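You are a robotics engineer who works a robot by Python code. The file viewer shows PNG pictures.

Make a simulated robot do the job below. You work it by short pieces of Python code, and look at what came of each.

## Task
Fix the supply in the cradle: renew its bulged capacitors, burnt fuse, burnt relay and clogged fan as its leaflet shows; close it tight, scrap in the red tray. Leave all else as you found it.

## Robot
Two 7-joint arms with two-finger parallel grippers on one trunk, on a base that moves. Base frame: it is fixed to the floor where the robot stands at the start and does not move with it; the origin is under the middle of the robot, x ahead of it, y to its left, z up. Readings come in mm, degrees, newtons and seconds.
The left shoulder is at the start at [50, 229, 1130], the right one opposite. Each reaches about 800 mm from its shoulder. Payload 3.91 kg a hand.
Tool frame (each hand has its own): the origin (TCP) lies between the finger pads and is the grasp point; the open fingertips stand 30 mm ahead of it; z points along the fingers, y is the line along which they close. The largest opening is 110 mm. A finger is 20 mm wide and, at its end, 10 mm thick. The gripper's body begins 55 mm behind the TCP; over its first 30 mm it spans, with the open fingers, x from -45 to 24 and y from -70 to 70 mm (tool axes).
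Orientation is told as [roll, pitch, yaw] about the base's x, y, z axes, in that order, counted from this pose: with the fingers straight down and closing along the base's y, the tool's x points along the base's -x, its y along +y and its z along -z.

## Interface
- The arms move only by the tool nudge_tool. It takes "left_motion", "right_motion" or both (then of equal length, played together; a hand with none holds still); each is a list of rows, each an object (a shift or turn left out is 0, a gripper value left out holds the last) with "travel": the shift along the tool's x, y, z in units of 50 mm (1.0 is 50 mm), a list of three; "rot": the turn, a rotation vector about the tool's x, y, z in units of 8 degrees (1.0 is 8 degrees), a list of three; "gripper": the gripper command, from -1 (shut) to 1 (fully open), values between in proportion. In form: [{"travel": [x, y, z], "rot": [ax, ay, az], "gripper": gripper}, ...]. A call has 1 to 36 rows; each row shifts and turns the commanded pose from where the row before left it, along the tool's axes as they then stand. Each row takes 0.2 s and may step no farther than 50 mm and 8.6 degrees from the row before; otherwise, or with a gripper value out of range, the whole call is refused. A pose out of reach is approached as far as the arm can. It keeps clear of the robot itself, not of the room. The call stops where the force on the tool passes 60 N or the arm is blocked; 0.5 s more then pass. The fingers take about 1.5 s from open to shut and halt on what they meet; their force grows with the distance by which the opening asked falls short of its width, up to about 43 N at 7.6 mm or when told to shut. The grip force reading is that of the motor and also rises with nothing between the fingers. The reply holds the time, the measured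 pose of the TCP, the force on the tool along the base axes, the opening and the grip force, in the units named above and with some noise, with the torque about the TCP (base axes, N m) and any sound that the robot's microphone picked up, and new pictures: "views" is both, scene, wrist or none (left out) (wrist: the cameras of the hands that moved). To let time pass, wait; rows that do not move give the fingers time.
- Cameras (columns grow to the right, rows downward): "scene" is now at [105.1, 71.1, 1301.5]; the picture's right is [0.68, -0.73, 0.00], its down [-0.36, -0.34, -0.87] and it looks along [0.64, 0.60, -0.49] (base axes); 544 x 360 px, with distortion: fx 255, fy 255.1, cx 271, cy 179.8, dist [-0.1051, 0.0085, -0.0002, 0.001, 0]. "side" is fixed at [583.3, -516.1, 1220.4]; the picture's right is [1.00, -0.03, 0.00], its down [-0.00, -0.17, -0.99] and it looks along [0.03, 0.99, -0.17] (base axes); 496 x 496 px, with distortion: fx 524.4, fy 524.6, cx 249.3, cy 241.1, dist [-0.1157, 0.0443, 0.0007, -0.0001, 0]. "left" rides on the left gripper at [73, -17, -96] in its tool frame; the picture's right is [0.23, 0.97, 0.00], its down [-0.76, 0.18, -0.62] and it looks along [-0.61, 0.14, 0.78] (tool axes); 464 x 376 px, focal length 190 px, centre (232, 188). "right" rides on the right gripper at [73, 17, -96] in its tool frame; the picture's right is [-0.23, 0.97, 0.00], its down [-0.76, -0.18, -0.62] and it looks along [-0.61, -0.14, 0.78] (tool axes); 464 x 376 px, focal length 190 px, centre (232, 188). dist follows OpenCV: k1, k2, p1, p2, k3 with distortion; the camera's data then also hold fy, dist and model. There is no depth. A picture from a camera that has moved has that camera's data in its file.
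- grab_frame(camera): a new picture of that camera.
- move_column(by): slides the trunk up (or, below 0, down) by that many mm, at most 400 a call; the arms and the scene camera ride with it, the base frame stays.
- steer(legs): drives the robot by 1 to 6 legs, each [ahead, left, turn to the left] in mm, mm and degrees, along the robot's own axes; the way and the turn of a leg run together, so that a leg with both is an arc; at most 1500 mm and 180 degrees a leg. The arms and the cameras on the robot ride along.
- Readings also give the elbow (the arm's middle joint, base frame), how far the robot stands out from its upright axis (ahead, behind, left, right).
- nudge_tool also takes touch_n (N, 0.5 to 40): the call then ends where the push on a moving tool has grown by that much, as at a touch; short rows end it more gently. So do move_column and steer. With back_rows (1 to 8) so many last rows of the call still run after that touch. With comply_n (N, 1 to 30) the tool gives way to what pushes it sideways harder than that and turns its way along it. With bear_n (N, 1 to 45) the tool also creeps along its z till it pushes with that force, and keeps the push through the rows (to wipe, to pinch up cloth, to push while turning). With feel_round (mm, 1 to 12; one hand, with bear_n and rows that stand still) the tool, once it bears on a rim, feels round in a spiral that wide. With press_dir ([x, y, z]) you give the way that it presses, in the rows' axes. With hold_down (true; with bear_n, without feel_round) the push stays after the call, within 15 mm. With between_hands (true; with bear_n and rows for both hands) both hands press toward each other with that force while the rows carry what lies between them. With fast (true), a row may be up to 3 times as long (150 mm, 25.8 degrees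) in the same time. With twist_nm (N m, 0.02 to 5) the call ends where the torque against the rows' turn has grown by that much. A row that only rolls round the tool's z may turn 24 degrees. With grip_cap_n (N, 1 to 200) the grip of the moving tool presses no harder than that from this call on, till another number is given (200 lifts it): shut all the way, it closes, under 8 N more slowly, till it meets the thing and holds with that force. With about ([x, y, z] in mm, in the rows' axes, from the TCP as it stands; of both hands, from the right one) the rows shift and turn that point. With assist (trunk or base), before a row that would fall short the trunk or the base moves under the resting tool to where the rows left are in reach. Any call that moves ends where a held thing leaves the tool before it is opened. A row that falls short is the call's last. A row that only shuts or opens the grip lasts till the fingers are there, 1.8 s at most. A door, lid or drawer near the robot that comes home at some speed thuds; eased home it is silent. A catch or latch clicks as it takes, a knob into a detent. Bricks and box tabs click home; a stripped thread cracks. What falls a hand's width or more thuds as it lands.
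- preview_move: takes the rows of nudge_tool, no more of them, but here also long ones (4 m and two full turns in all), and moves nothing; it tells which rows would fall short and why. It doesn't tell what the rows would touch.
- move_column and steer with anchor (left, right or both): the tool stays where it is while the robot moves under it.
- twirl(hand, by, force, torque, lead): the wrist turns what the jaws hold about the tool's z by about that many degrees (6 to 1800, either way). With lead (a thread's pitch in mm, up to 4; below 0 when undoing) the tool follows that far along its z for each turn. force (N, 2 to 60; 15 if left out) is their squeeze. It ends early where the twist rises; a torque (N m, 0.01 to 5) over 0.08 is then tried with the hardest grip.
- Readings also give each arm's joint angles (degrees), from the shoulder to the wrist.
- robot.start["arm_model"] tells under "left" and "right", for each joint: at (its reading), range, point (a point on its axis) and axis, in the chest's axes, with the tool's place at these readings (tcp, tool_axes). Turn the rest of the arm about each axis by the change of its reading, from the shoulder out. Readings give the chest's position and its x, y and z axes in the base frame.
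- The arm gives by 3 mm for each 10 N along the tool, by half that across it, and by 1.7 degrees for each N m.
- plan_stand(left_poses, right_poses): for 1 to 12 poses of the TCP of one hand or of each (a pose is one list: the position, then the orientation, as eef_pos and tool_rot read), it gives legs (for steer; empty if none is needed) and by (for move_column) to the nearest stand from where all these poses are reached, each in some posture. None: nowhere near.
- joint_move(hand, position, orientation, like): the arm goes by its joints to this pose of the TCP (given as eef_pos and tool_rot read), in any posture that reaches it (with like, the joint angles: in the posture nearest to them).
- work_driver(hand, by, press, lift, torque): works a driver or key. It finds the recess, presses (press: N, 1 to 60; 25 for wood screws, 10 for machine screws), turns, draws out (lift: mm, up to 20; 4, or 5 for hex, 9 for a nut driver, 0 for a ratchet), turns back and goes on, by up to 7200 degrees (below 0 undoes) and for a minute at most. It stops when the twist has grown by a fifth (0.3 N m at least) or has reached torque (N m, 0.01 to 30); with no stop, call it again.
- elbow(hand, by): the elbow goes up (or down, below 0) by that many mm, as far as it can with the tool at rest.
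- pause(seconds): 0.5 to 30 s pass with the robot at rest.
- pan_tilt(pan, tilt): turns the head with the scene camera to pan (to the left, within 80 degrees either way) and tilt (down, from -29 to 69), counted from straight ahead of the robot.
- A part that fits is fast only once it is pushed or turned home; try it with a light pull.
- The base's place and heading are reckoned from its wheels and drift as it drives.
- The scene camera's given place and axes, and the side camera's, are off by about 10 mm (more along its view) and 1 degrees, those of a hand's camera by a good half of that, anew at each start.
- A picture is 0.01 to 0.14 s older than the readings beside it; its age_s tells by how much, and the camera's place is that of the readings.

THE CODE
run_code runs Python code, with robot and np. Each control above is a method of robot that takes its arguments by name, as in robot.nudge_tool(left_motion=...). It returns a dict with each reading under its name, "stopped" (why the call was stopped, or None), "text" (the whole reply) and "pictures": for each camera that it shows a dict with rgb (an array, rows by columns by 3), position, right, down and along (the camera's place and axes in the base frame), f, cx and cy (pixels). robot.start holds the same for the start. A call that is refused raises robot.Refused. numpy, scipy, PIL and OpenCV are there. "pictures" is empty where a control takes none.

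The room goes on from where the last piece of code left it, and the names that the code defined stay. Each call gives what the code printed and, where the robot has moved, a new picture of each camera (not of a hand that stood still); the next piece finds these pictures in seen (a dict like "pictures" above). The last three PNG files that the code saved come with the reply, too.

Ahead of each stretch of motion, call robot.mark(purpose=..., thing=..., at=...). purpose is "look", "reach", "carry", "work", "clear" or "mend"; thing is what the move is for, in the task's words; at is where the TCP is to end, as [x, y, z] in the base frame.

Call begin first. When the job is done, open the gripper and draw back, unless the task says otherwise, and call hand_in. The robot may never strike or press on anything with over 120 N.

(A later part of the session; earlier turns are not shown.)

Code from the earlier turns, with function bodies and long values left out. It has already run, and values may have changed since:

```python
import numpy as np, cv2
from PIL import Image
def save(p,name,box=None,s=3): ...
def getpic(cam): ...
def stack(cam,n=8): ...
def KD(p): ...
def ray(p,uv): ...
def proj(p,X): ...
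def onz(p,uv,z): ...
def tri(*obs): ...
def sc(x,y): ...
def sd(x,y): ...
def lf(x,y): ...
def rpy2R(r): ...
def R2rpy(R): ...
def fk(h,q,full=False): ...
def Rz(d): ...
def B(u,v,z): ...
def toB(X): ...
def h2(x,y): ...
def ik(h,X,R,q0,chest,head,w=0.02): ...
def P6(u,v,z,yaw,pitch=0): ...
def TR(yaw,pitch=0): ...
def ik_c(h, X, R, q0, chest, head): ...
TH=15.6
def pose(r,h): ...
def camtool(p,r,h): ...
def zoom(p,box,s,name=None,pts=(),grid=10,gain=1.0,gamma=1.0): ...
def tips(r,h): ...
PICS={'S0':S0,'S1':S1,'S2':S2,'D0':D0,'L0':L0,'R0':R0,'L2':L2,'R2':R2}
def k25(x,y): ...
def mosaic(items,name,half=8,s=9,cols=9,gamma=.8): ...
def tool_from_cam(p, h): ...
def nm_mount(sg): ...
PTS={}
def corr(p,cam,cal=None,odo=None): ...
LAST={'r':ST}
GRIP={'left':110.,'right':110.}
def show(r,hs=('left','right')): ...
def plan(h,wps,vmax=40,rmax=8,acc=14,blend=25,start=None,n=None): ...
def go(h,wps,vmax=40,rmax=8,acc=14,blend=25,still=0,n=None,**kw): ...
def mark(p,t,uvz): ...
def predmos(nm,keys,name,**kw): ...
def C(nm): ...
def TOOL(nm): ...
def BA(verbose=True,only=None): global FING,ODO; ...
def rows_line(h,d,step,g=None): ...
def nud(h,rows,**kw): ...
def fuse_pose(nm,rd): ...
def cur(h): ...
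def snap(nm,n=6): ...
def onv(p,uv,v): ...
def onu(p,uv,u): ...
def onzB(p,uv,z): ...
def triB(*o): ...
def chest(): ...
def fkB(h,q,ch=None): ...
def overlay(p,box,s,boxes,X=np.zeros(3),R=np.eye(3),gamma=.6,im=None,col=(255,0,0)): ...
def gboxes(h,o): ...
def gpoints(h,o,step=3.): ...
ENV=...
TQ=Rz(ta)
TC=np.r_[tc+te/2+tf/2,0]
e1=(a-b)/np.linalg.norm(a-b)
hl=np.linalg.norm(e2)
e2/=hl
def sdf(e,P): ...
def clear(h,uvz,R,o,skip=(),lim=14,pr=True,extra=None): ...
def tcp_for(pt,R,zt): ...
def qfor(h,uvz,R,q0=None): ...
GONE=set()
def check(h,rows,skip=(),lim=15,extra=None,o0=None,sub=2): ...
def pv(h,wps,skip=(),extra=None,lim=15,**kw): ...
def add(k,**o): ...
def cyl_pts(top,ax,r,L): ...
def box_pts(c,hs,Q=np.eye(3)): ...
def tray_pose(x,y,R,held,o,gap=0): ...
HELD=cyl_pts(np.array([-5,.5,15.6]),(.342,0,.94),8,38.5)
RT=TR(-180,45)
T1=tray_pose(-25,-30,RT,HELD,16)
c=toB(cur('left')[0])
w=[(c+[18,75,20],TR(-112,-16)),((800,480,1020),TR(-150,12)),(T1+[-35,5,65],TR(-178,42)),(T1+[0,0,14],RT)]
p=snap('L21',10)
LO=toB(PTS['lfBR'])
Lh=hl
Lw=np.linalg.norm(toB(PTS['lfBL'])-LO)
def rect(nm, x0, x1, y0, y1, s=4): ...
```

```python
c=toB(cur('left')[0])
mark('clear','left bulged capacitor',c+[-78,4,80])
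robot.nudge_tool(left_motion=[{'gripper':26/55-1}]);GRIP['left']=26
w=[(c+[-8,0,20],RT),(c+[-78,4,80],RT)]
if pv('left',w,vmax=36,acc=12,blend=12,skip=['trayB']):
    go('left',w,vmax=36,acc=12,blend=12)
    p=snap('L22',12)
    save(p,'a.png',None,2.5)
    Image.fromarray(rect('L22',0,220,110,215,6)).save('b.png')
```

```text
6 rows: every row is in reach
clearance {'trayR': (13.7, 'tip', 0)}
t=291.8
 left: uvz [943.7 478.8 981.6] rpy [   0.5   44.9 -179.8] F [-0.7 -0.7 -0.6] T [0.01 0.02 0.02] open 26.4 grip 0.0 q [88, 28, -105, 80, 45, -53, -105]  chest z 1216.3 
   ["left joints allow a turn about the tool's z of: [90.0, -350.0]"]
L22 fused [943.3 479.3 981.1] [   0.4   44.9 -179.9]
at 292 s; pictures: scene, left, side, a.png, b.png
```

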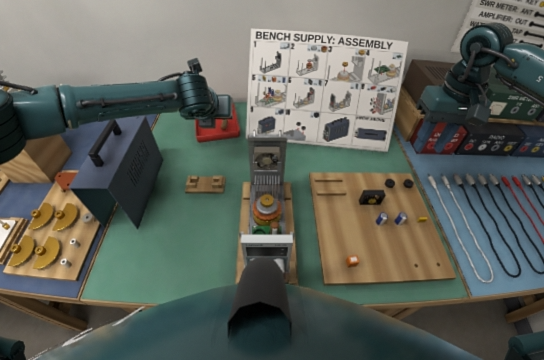

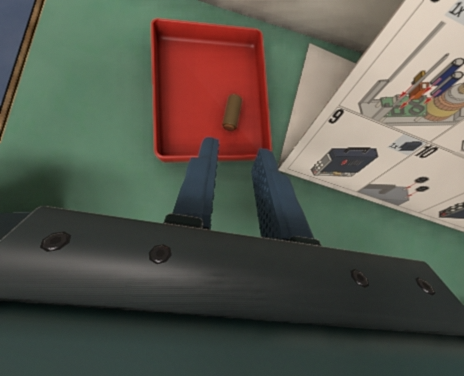

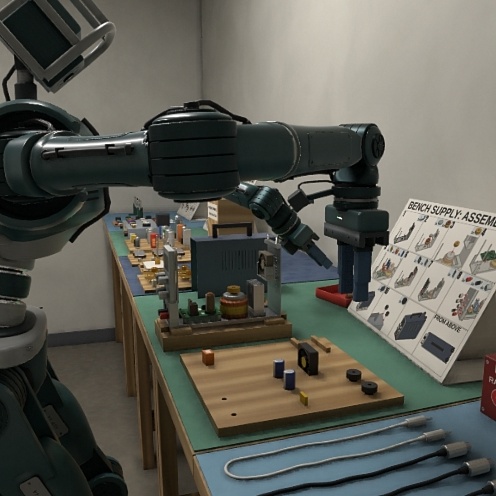

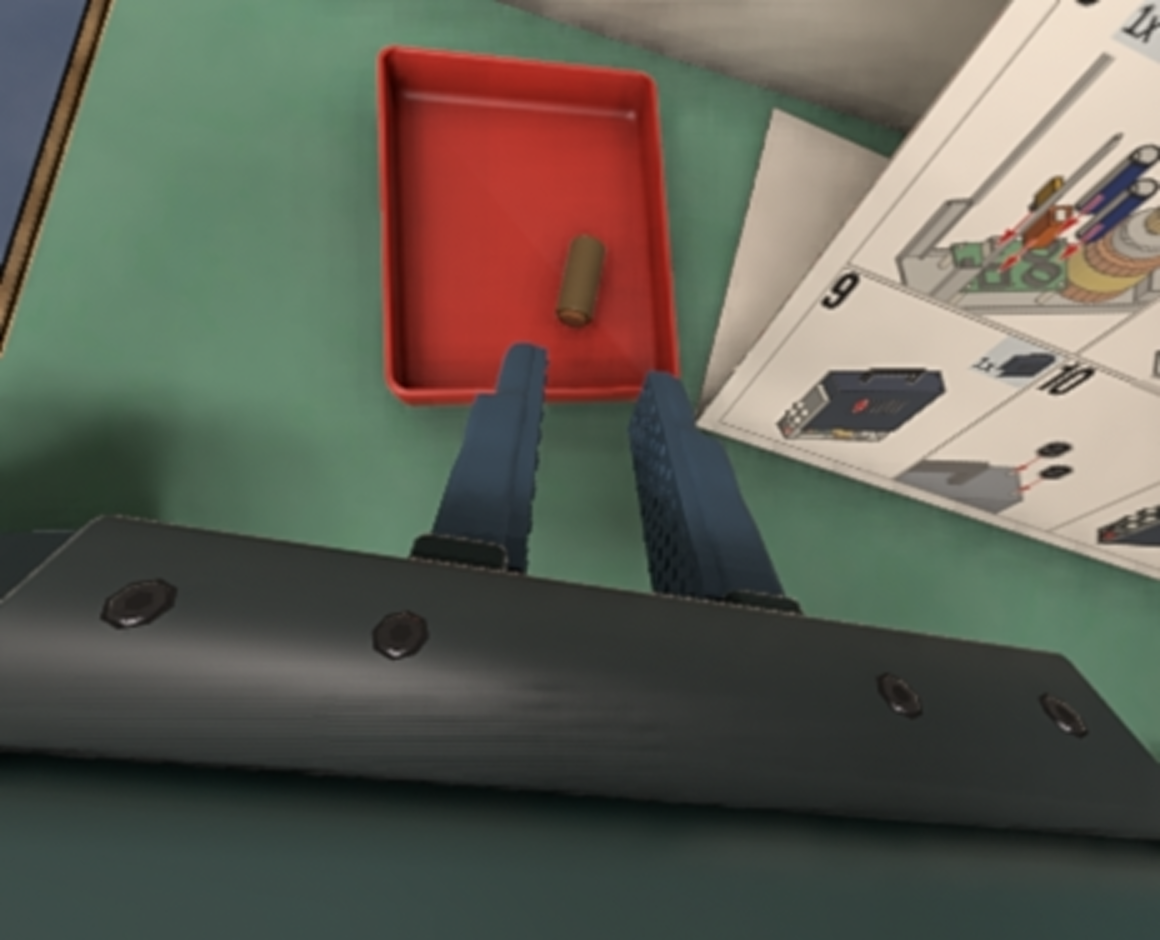

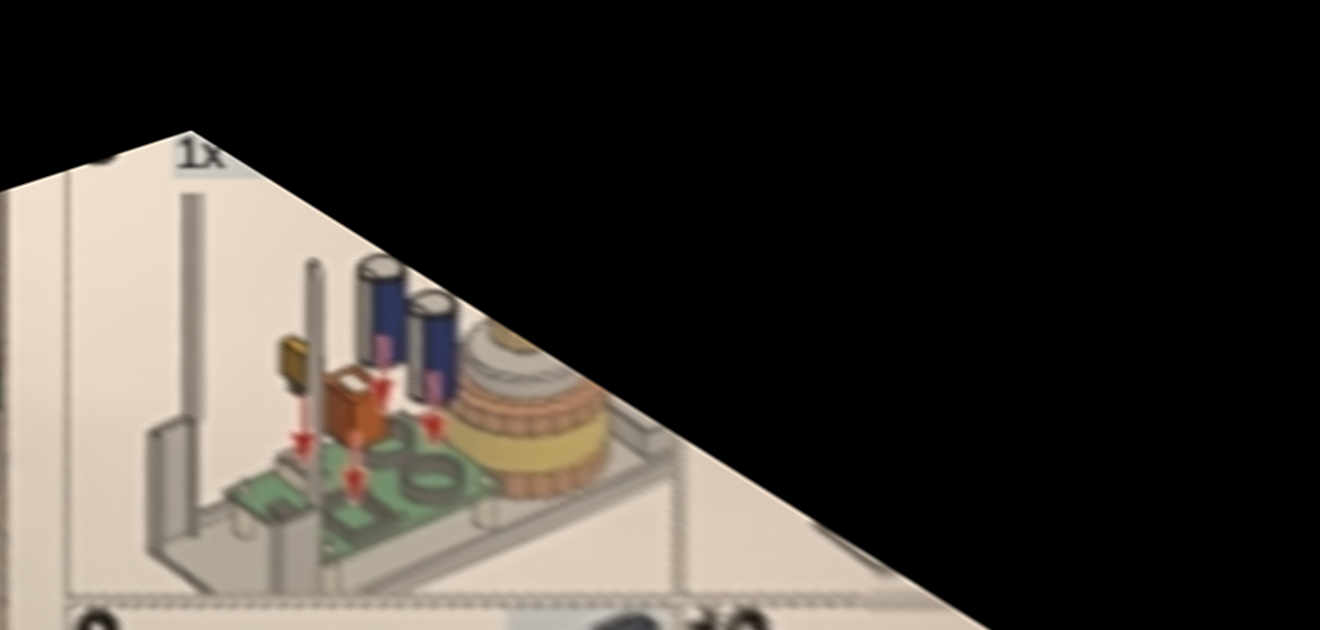

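```python
RB=TR(-180,0);GR=np.array([639.2,329.6,968.])
w=[((790,485,1030),TR(-180,22)),((670,420,1040),TR(-180,3)),((641,340,1030),RB),(GR+[0,0,36],RB)]
if pv('left',w,vmax=42,acc=12,blend=20):
    mark('reach','right bulged capacitor',GR)
    go('left',w,vmax=42,acc=12,blend=20)
    p=snap('L23',10);d=snap('D23')
    save(p,'a.png',None,2.5)
    zoom(p,(160,80,310,210),8,'b.png',pts=proj(p,[PTS['oR'],PTS['ofuse'],PTS['tnut'],B(639.2,358.5,920)]),gamma=.6)
```

```text
13 rows: every row is in reach
clearance {}
t=294.9
 left: uvz [ 639.  329. 1005.] rpy [  0.   0. 180.] F [-0.5  0.1  0.1] T [-0.07 -0.02 -0.04] open 26.4 grip 0.1 q [94, 14, -99, 109, 92, -81, -85]  chest z 1219.1 
   ["left joints allow a turn about the tool's z of: [80.0, -260.0]"]
L23 fused [ 638.4  329.1 1004.7] [ -0.    0.  179.9]
at 295 s; pictures: scene, left, side, a.png, b.png
```

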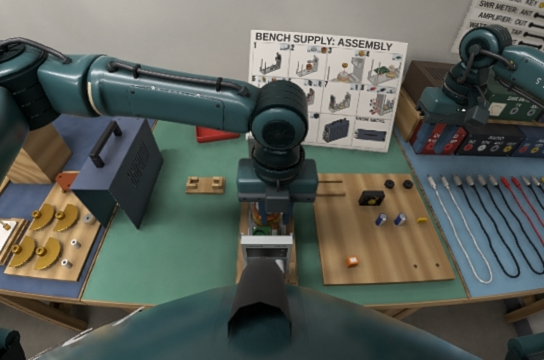

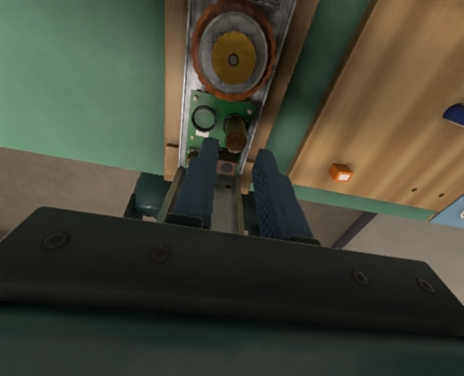

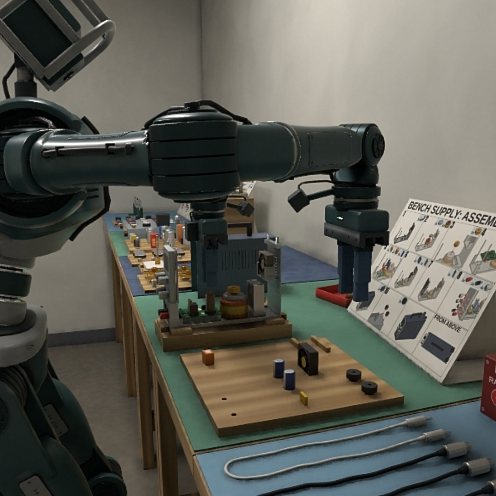

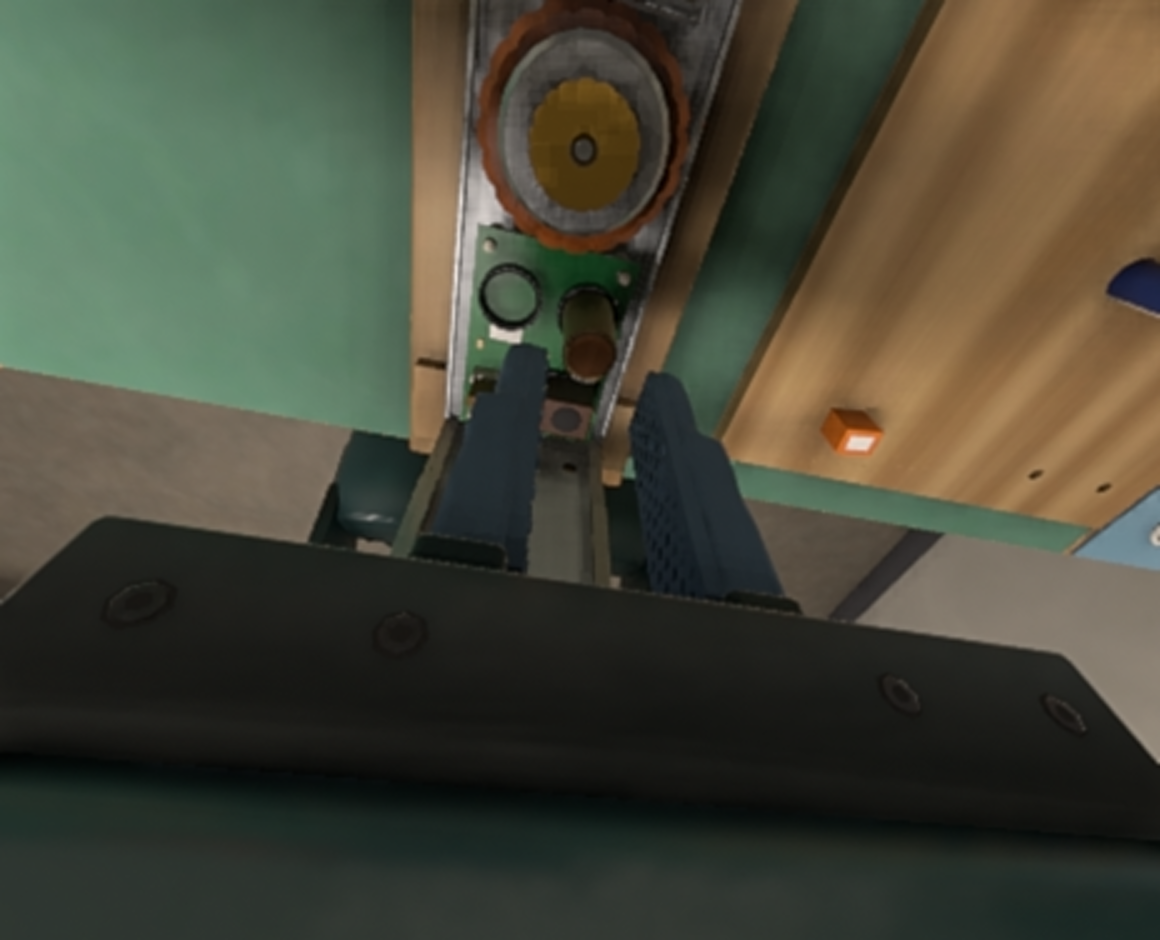

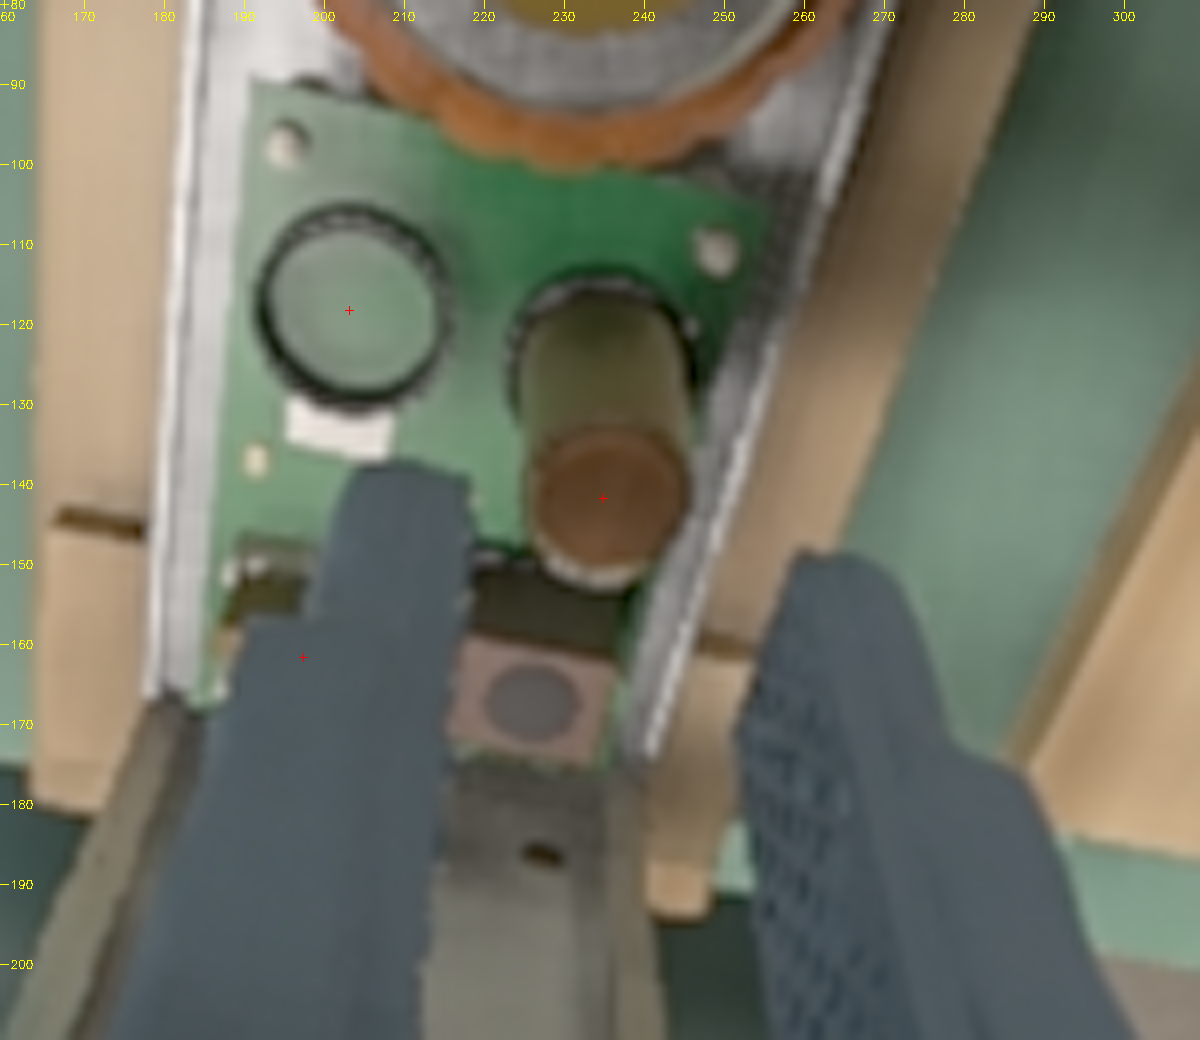

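```python
r=go('left',[(GR,RB,24)],vmax=12,acc=6,touch_n=5)
if not r['stopped']:
    r=nud('left',[{'gripper':-1}])
    p=snap('L24',6);X,R=TOOL('L24');print('cap top in tool',R.T@(PTS['oR']-X));CT=R.T@(PTS['oR']-X)
    mark('work','right bulged capacitor',toB(X)+[0,0,30])
    r=nud('left',rows_line('left',(0,0,10),2)+rows_line('left',(0,0,25),5),touch_n=35)
    p=snap('L25',10);d=snap('D25')
    a=zoom(p,(160,80,310,210),8,'a.png',gamma=.55)
    b=zoom(d,(160,260,240,325),12,'b.png',gamma=.6)
```

```text
t=296.9
 left: uvz [639.1 329.2 968. ] rpy [  0.1   0.  179.9] F [-0.7  1.2 -0.2] T [-0.01  0.    0.01] open 24.3 grip 0.0 q [90, 13, -102, 108, 87, -79, -85]  chest z 1219.1 
   ["left joints allow a turn about the tool's z of: [80.0, -260.0]"]
t=297.4
 left: uvz [640.  329.  968.4] rpy [  0.2   0.1 179.9] F [-0.2 -3.4  1.2] T [-0.08  0.    0.02] open 16.3 grip 42.9 q [90, 13, -102, 108, 87, -79, -85]  chest z 1219.1 
   ["left joints allow a turn about the tool's z of: [80.0, -260.0]"]
L24 fused [639.7 329.3 967.9] [  0.3   0.1 179.8]
cap top in tool [-0.35 -0.34 13.37]
t=299.9
 left: uvz [ 640.4  329.4 1002.8] rpy [  0.1   0.1 179.9] F [ 0.  -1.5 -0.4] T [-0.02 -0.02 -0.03] open 16.3 grip 42.8 q [94, 14, -98, 108, 91, -82, -86]  chest z 1219.1 
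   ["left joints allow a turn about the tool's z of: [80.0, -260.0]", 'heard: pop']
L25 fused [ 639.9  329.8 1002.7] [  0.1   0.  179.9]
at 300 s; pictures: scene, left, side, a.png, b.png
```

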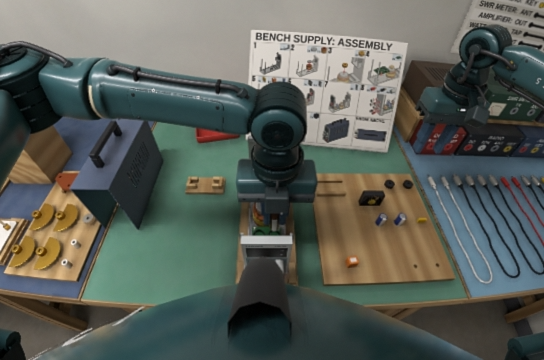

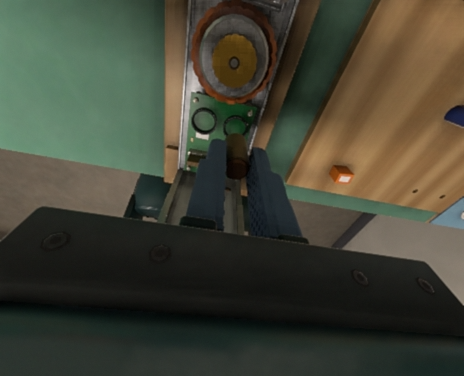

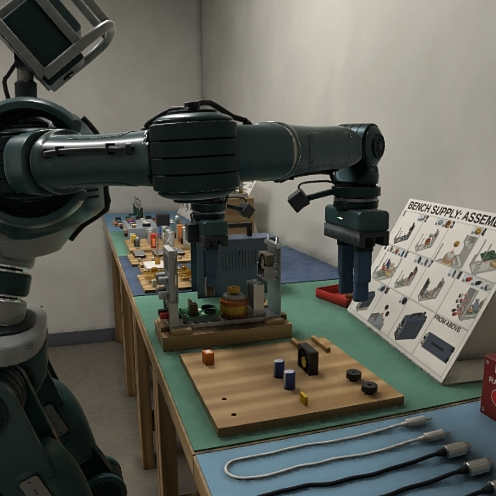

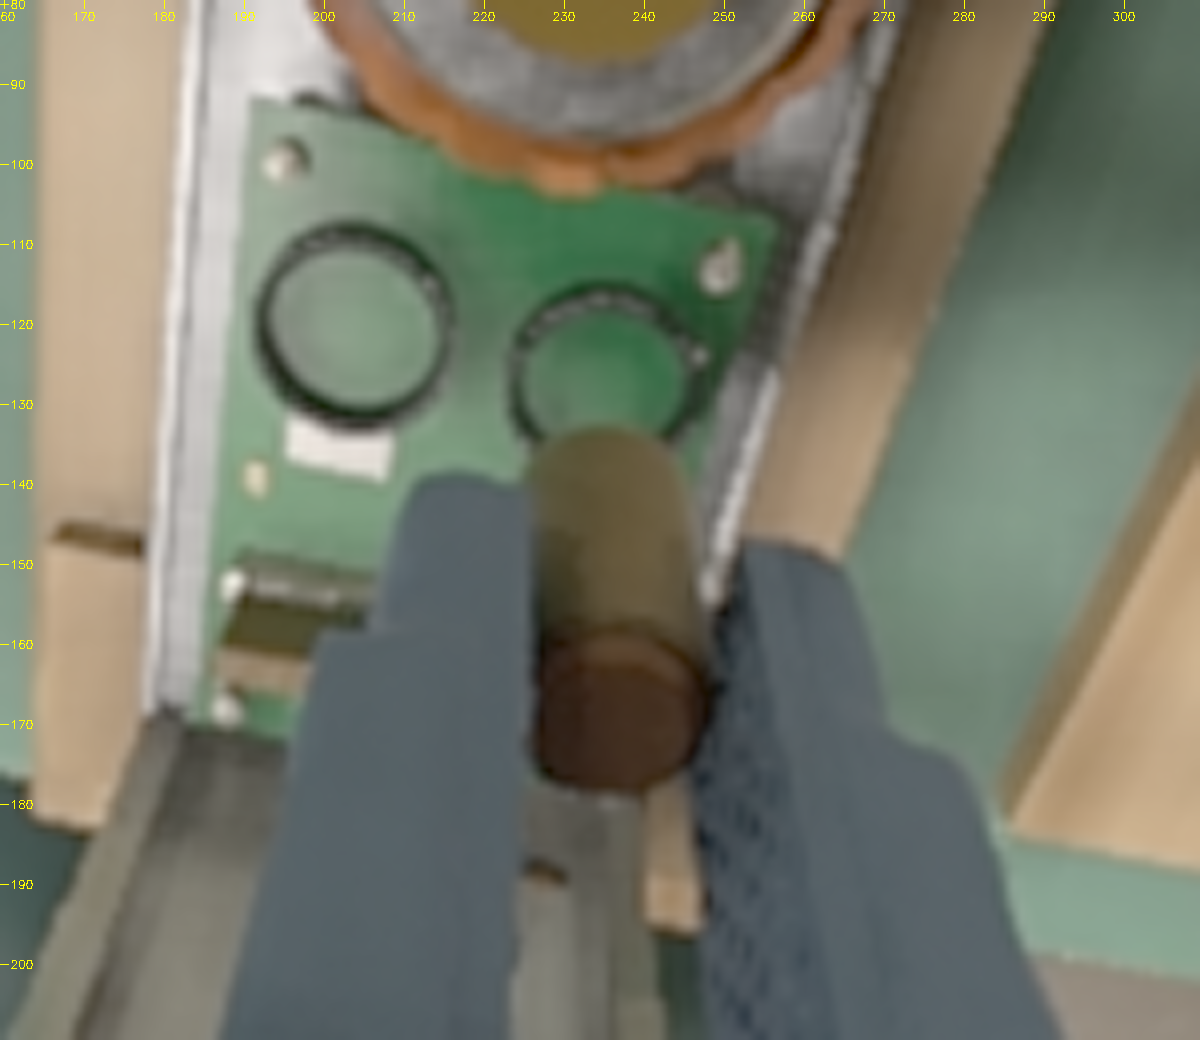

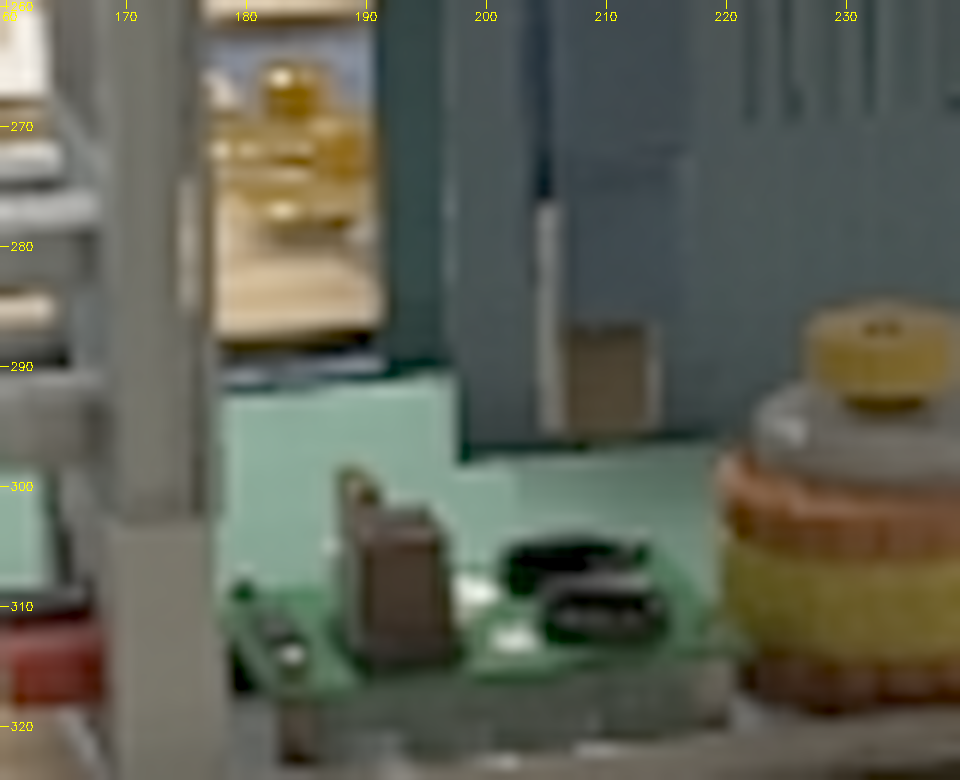

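```python
GONE.add('capR');GRIP['left']=0
def trayxy(p,uv,z): return (TQ.T@(onzB(p,uv,z)-TC))[:2].round(0)
print('first cap',trayxy(C('L22'),k25(587,240),871),trayxy(C('L22'),k25(574,320),871),'rim',[trayxy(C('L22'),k25(*q),882.5) for q in[(378,47),(652,75),(388,398),(680,398)]])
HELD=cyl_pts(CT,(0,0,1),8,38.5)
RT=TR(-180,48);T2=tray_pose(-42,28,RT,HELD,16,gap=2.5);print(T2)
c=toB(cur('left')[0])
w=[(c+[8,25,20],TR(-180,0)),((690,440,1030),TR(-180,6)),((830,510,1000),TR(-180,30)),(T2+[-20,0,45],RT),(T2+[0,0,8],RT)]
if pv('left',w,extra=HELD,vmax=42,acc=12,blend=22):
    mark('carry','right bulged capacitor',T2)
    go('left',w,vmax=42,acc=12,blend=22)
    r=nud('left',rows_line('left',(0,0,-14),2),touch_n=2.5)
    p=snap('L26',4)
```

```text
first cap [ -4. -29.] [-44. -19.] rim [array([76., 63.]), array([ 75., -65.]), array([-82.,  64.]), array([-86., -65.])]
[991.91 525.68 905.42]
15 rows: every row is in reach
clearance {'trayB': (10.5, 'held', 14), 'trayL': (11.4, 'tip', 14), 'table': (14.0, 'held', 14)}
t=303.3
 left: uvz [992.6 527.2 915. ] rpy [ -0.2  48.2 180. ] F [ 0.4 -0.5 -0.5] T [-0.   -0.01 -0.05] open 16.3 grip 42.7 q [78, 24, -105, 61, 40, -38, -109]  chest z 1219.3 
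   ["left joints allow a turn about the tool's z of: [90.0, -360.0]"]
t=305.1 STOPPED: stopped in row 6 (left hand): the force on the tool changed by as much as was asked; the commanded pose now lies on the row's line, as far along as the tool got
 left: uvz [992.9 527.6 904.9] rpy [  -0.1   48.2 -179.9] F [-0.1 -0.5  1.2] T [-0.01 -0.03 -0.04] open 16.3 grip 43.2 q [77, 24, -105, 60, 39, -37, -109]  chest z 1219.2 
   ["left joints allow a turn about the tool's z of: [90.0, -360.0]", "stopped in row 6 (left hand): the force on the tool changed by as much as was asked; the commanded pose now lies on the row's line, as far along as the tool got"]
L26 fused [992.2 528.1 904.4] [ -0.2  48.2 180. ]
at 305 s; pictures: scene, left, side
```

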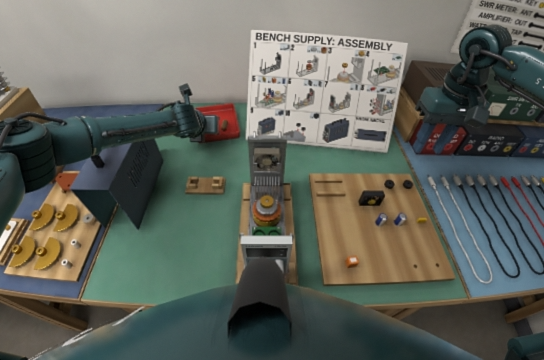

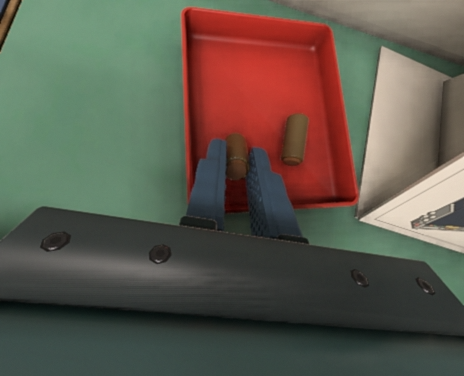

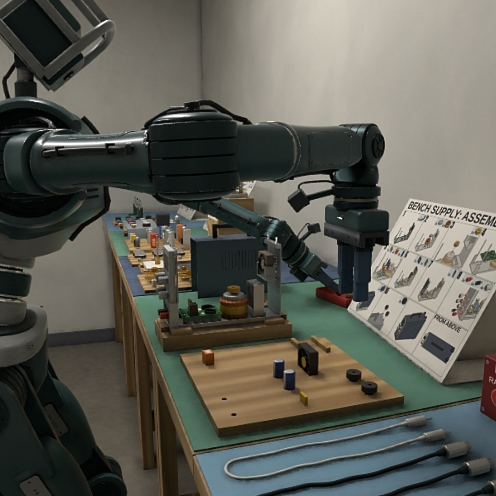

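```python
ENV['holder']=('b',598.8,608.3,345,368.5,916,921.5);ENV['rsock']=('b',595,615,317.5,343,916,920.5)
ENV['sockL']=('c',639.2,358.5,10.5,916,920.5);ENV['sockR']=('c',639.2,329.6,10.5,916,920.5)
for pit in(-35,-40,-45,-50):
    R=TR(-90,pit);X=tcp_for((603.5,354.5,923+10*np.sin(np.radians(-pit))),R,30);print(pit,X.round(1),qfor('left',X,R,[70,40,-88,114,86,-70,-10]));clear('left',X,R,14,skip=['fuse'])
print('relay top',onzB(C('L23'),(226,167.3),939),onzB(C('L23'),(236.5,162.5),939),onzB(C('L23'),(233.7,174.8),939))
GONE.add('fuse')
for pit in(-10,-15,-20):
    R=TR(-180,pit);X=tcp_for((604.5,330,923+10*np.sin(np.radians(-pit))),R,30);print(pit,X.round(1),qfor('left',X,R,[90,15,-100,110,86,-80,-85]));clear('left',X,R,29,skip=['relay'])
GONE.discard('fuse')
```

```text
-35 [603.5 371.7 953.3] (array([ 54.,  44., -76., 128.,  70., -62., -11.]), np.float64(0.0), array([ 534.,  772., 1084.]))
{'rodL': (2.5, 'motor'), 'holder': (2.9, 'tip'), 'lowfront': (5.2, 'finger'), 'relay': (5.3, 'tip'), 'panel': (5.8, 'body'), 'pcb': (6.0, 'tip'), 'sockL': (8.7, 'tip'), 'rsock': (13.4, 'tip')}
-40 [603.5 373.8 952.4] (array([ 48.,  46., -71., 128.,  71., -59., -17.]), np.float64(0.0), array([ 514.,  781., 1070.]))
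{'rodL': (2.5, 'motor'), 'holder': (2.9, 'tip'), 'lowfront': (5.2, 'finger'), 'relay': (5.8, 'tip'), 'pcb': (6.0, 'tip'), 'panel': (8.0, 'motor'), 'sockL': (8.6, 'tip')}
-45 [603.5 375.7 951.3] (array([ 42.,  47., -66., 128.,  73., -55., -23.]), np.float64(0.0), array([ 493.,  788., 1058.]))
{'holder': (2.9, 'tip'), 'rodL': (3.4, 'motor'), 'lowfront': (5.2, 'finger'), 'pcb': (6.0, 'tip'), 'relay': (6.4, 'tip'), 'sockL': (8.5, 'tip'), 'panel': (9.3, 'motor')}
-50 [603.5 377.5 949.9] (array([ 35.,  48., -61., 127.,  76., -52., -29.]), np.float64(0.0), array([ 473.,  792., 1046.]))
{'holder': (2.9, 'tip'), 'lowfront': (5.2, 'finger'), 'pcb': (6.0, 'tip'), 'relay': (7.1, 'tip'), 'rodL': (8.2, 'finger'), 'sockL': (8.4, 'tip'), 'panel': (13.7, 'finger')}
relay top [604.8  329.77 939.  ] [612.24 321.27 939.  ] [597.94 320.54 939.  ]
-10 [609.7 330.  954.3] (array([  86.,   13., -100.,  106.,   93.,  -80.,  -88.]), np.float64(0.0), array([ 643.,  626., 1194.]))
{'rodR': (1.9, 'motor'), 'holder': (2.7, 'tip'), 'rsock': (3.1, 'tip'), 'pcb': (6.0, 'tip'), 'panel': (7.4, 'motor')}
-15 [612.3 330.  954.6] (array([ 85.,  13., -99., 103.,  98., -81., -92.]), np.float64(0.0), array([ 642.,  626., 1188.]))
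{'rsock': (3.1, 'tip'), 'holder': (3.2, 'tip'), 'pcb': (6.0, 'tip'), 'rodR': (10.0, 'motor'), 'fan': (11.3, 'camera')}
-20 [614.8 330.  954.6] (array([ 83.,  13., -98.,  99., 102., -83., -96.]), np.float64(0.0), array([ 642.,  624., 1181.]))
{'fan': (-0.4, 'camera'), 'rsock': (3.1, 'tip'), 'holder': (3.6, 'tip'), 'pcb': (6.0, 'tip'), 'pocket': (12.8, 'camera')}
at 305 s; pictures: none, as the robot has not moved
```

```python
c=toB(cur('left')[0])
mark('clear','right bulged capacitor',c+[-40,0,60])
robot.nudge_tool(left_motion=[{'gripper':26/55-1}]);GRIP['left']=26
RF=TR(-90,-43);GF=tcp_for((603.5,354.5,923.5+10*np.sin(np.radians(43))),RF,30);zF=(Rz(-TH)@RF)[:,2]
w=[(c+[-12,0,30],RT),((880,505,1010),TR(-172,32)),((730,470,1040),TR(-125,-5),18),((625,440,1015),TR(-93,-38),14),(GF-zF*34,RF,14)]
ok=pv('left',w,vmax=42,rmax=8.4,acc=12,blend=20,skip=['trayB'])
if ok:
    mark('reach','burnt fuse',GF)
    go('left',w,vmax=42,rmax=8.4,acc=12,blend=20)
    p=snap('L27',10);d=snap('D27')
    save(p,'a.png',None,2.5)
    FB=[B(u,v,936.5) for u in(601,606) for v in(348,366.4)]
    zoom(p,(170,80,330,210),8,'b.png',pts=proj(p,FB+[B(639.2,358.5,920),B(639.2,329.6,920)]),gamma=.6)
```

```text
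21 rows: every row is in reach
clearance {'trayL': (5.9, 'tip', 0), 'lowfront': (10.2, 'tip', 20), 'rodL': (11.5, 'finger', 20)}
t=310.5
 left: uvz [603.9 397.4 980. ] rpy [ -0.1 -43.3 -90.2] F [ 0.3  0.3 -0.5] T [-0.01 -0.02 -0.01] open 13.8 grip 0.1 q [68, 55, -90, 131, 82, -44, -19]  chest z 1226.6 
   ["left joints allow a turn about the tool's z of: [150.0, -190.0]"]
L27 fused [603.5 397.1 980.4] [ -0.1 -43.3 -90.2]
at 310 s; pictures: scene, left, side, a.png, b.png
```

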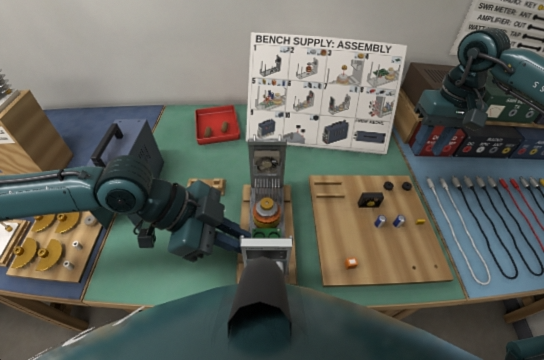

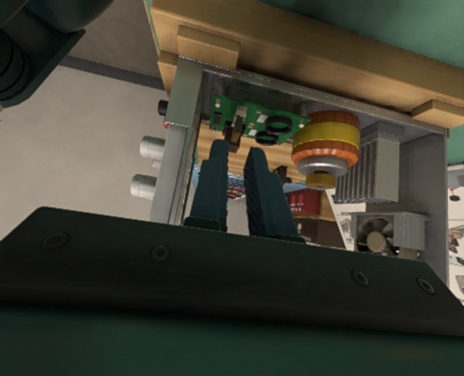

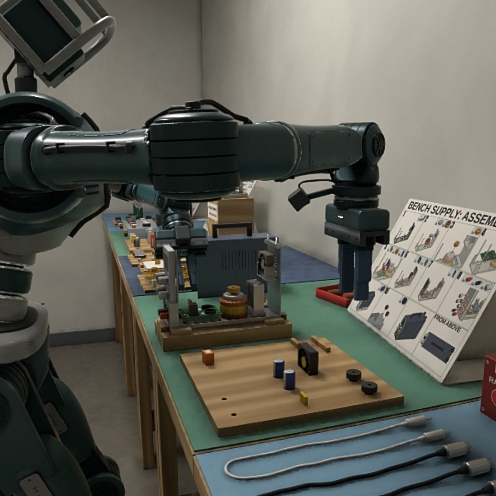

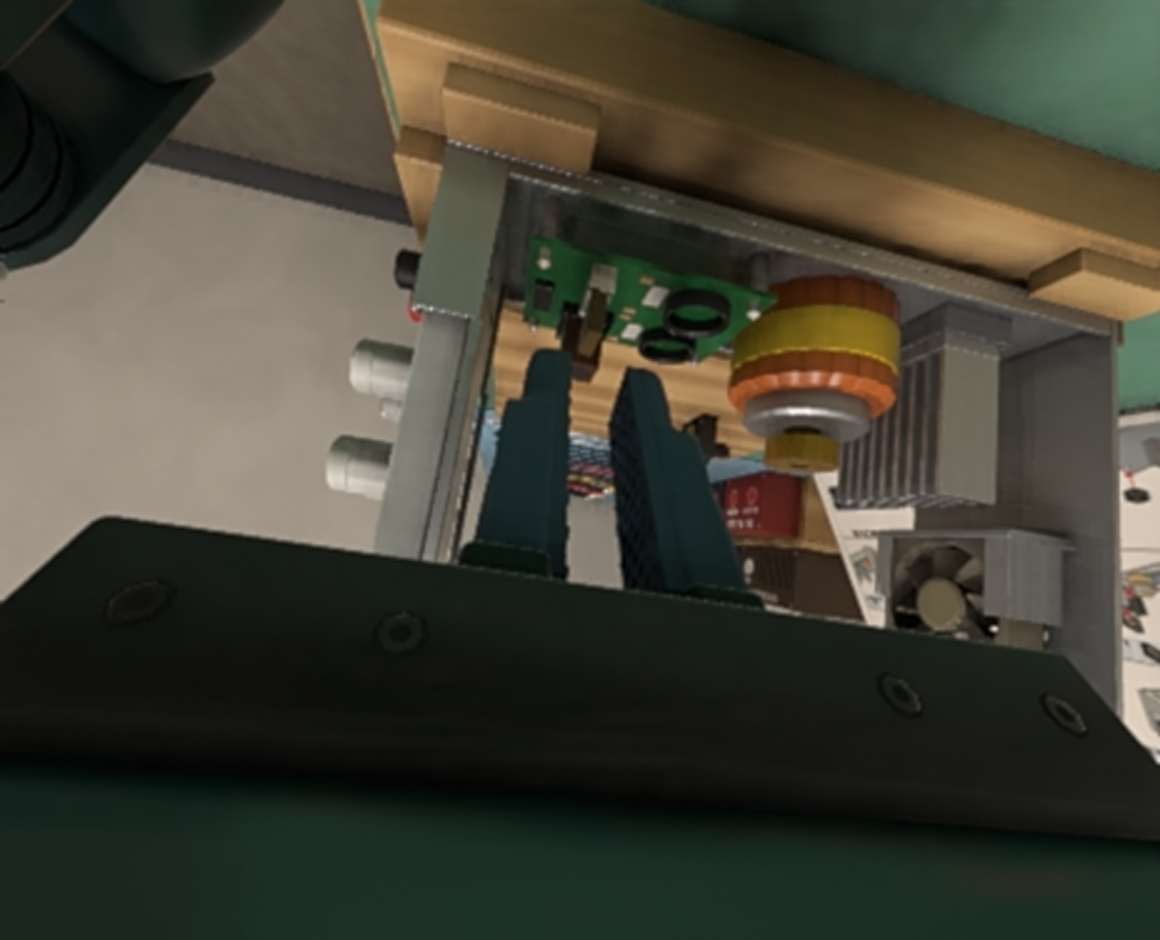

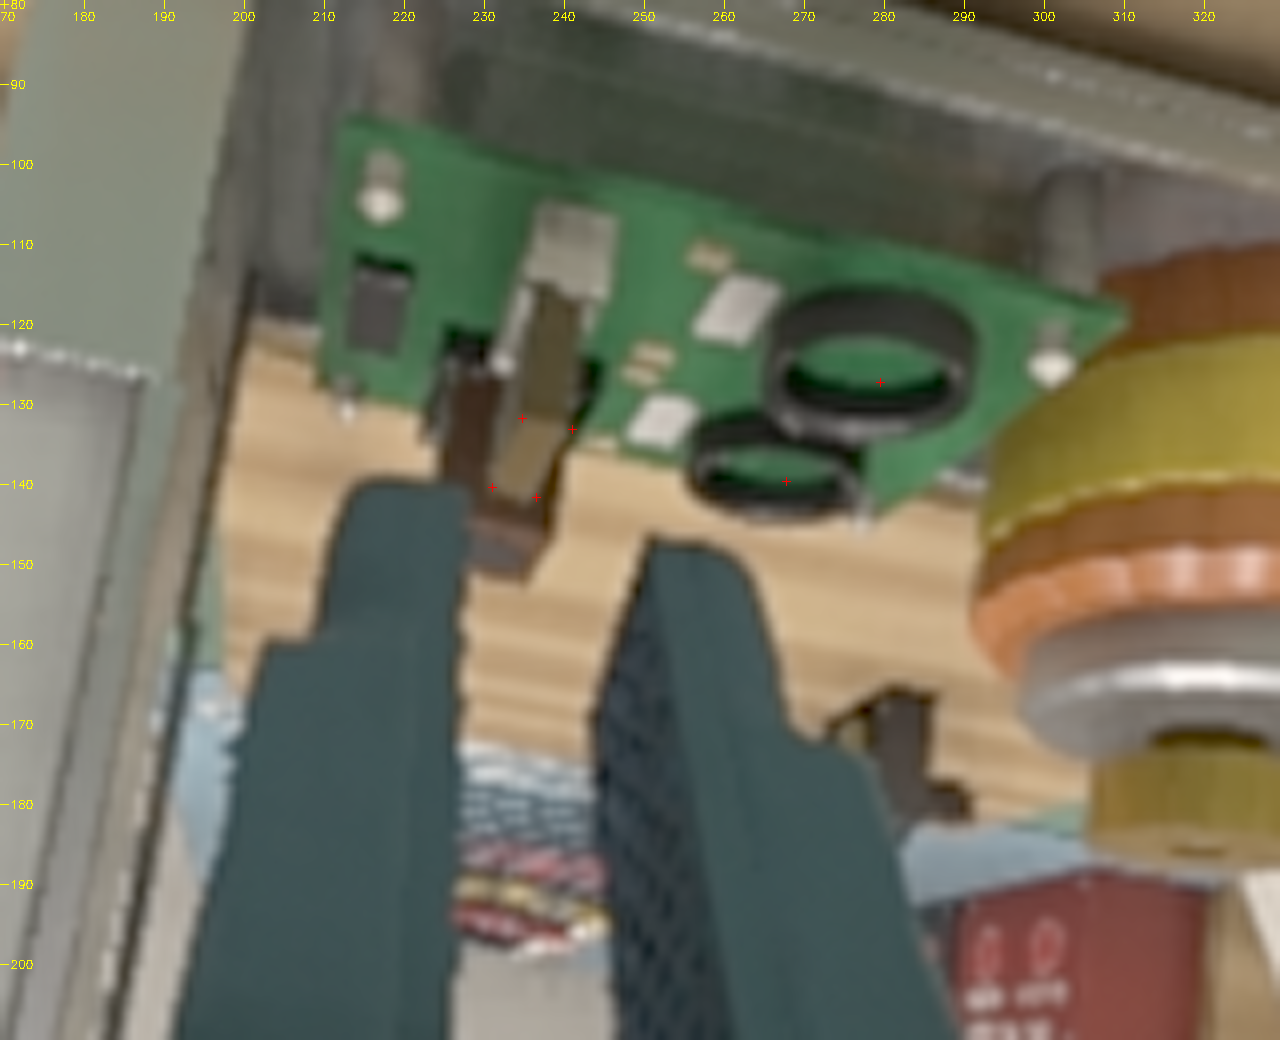

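```python
p=C('L27')
print('holder base',onzB(p,(241.5,105),916),'holder top',onv(p,(240.3,115.7),368.5),triB(('L27',(241.5,105)),('L17',(191.7,104.5))),triB(('L27',(245.3,116.7)),('L17',(195.6,111))))
print('fuse top near',triB(('L27',(237.6,132.2)),('L17',(187.2,122))),'far',triB(('L27',(233.6,141.7)),('L17',(193.6,138.2))))
print('mark',triB(('L27',(261.7,118.1)),('L17',(215,113.2))),'smd',triB(('L27',(258.1,111.7)),('L17',(206.7,105.4)),('L23',(191.5,136.9))))
```

```text
holder base [602.29 370.46 916.  ] holder top [602.94 368.5  923.69] (array([603. , 366.5, 913.3]), [0.2, 0.2]) (array([607.7, 365.1, 921.4]), [0.3, 0.3])
fuse top near (array([603.2, 365.8, 936.1]), [0.1, 0.1]) far (array([603.5, 347.9, 937. ]), [0.1, 0.1])
mark (array([623. , 356.7, 914.6]), [0.1, 0.1]) smd (array([617.2, 367. , 916.2]), [0.5, 0.7, 0.4])
at 310 s; pictures: none, as the robot has not moved
```

```python
GF=tcp_for((603.4,354.3,924.3+10*np.sin(np.radians(43))),RF,30)
r=go('left',[(GF,RF)],vmax=12,acc=6,touch_n=4)
p=snap('L28',6)
a=zoom(p,(190,100,300,200),6,gamma=.55)
if not r['stopped']:
    r=nud('left',[{'gripper':-1}])
    p=snap('L29',6);X,R=TOOL('L29');FT=R.T@(B(603.4,357,936.5)-X);print('fuse top in tool',FT)
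    mark('work','burnt fuse',toB(X)+[0,0,25])
    r=nud('left',rows_line('left',(0,0,12),2)+rows_line('left',(0,0,16),4),touch_n=35)
    p=snap('L30',10);d=snap('D30')
    b=zoom(p,(190,90,300,190),6,gamma=.55)
    Image.fromarray(np.hstack([a,b])).save('a.png')
    zoom(d,(160,260,240,325),12,'b.png',gamma=.6)
```

```text
t=312.3
 left: uvz [602.9 374.8 952.5] rpy [ -0.2 -42.7 -89.5] F [-0.4 -1.3  0. ] T [0.   0.   0.04] open 13.8 grip 0.1 q [64, 49, -91, 128, 74, -42, -14]  chest z 1226.2 
   ["left joints allow a turn about the tool's z of: [280.0, -190.0]"]
L28 fused [601.9 374.3 952.5] [ -0.1 -42.7 -89.6]
t=312.8
 left: uvz [604.4 376.1 951.5] rpy [ -0.1 -42.7 -89.5] F [ 1.  -0.3  0.4] T [ 0.01 -0.03  0.03] open 6.4 grip 42.6 q [64, 49, -91, 128, 74, -42, -14]  chest z 1226.2 
   ["left joints allow a turn about the tool's z of: [280.0, -190.0]"]
L29 fused [602.9 374.9 952. ] [ -0.  -42.7 -89.7]
fuse top in tool [-2.7   0.37 23.54]
t=315.2
 left: uvz [602.9 374.6 979.3] rpy [ -0.2 -42.7 -89.5] F [-0.2  0.5 -0.5] T [0.01 0.01 0.02] open 3.6 grip 43.3 q [67, 50, -89, 130, 77, -45, -12]  chest z 1226.2 
   ["left joints allow a turn about the tool's z of: [160.0, -190.0]", 'heard: pop']
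L30 fused [602.6 374.8 980.2] [ -0.1 -42.7 -89.7]
at 315 s; pictures: scene, left, side, a.png, b.png
```

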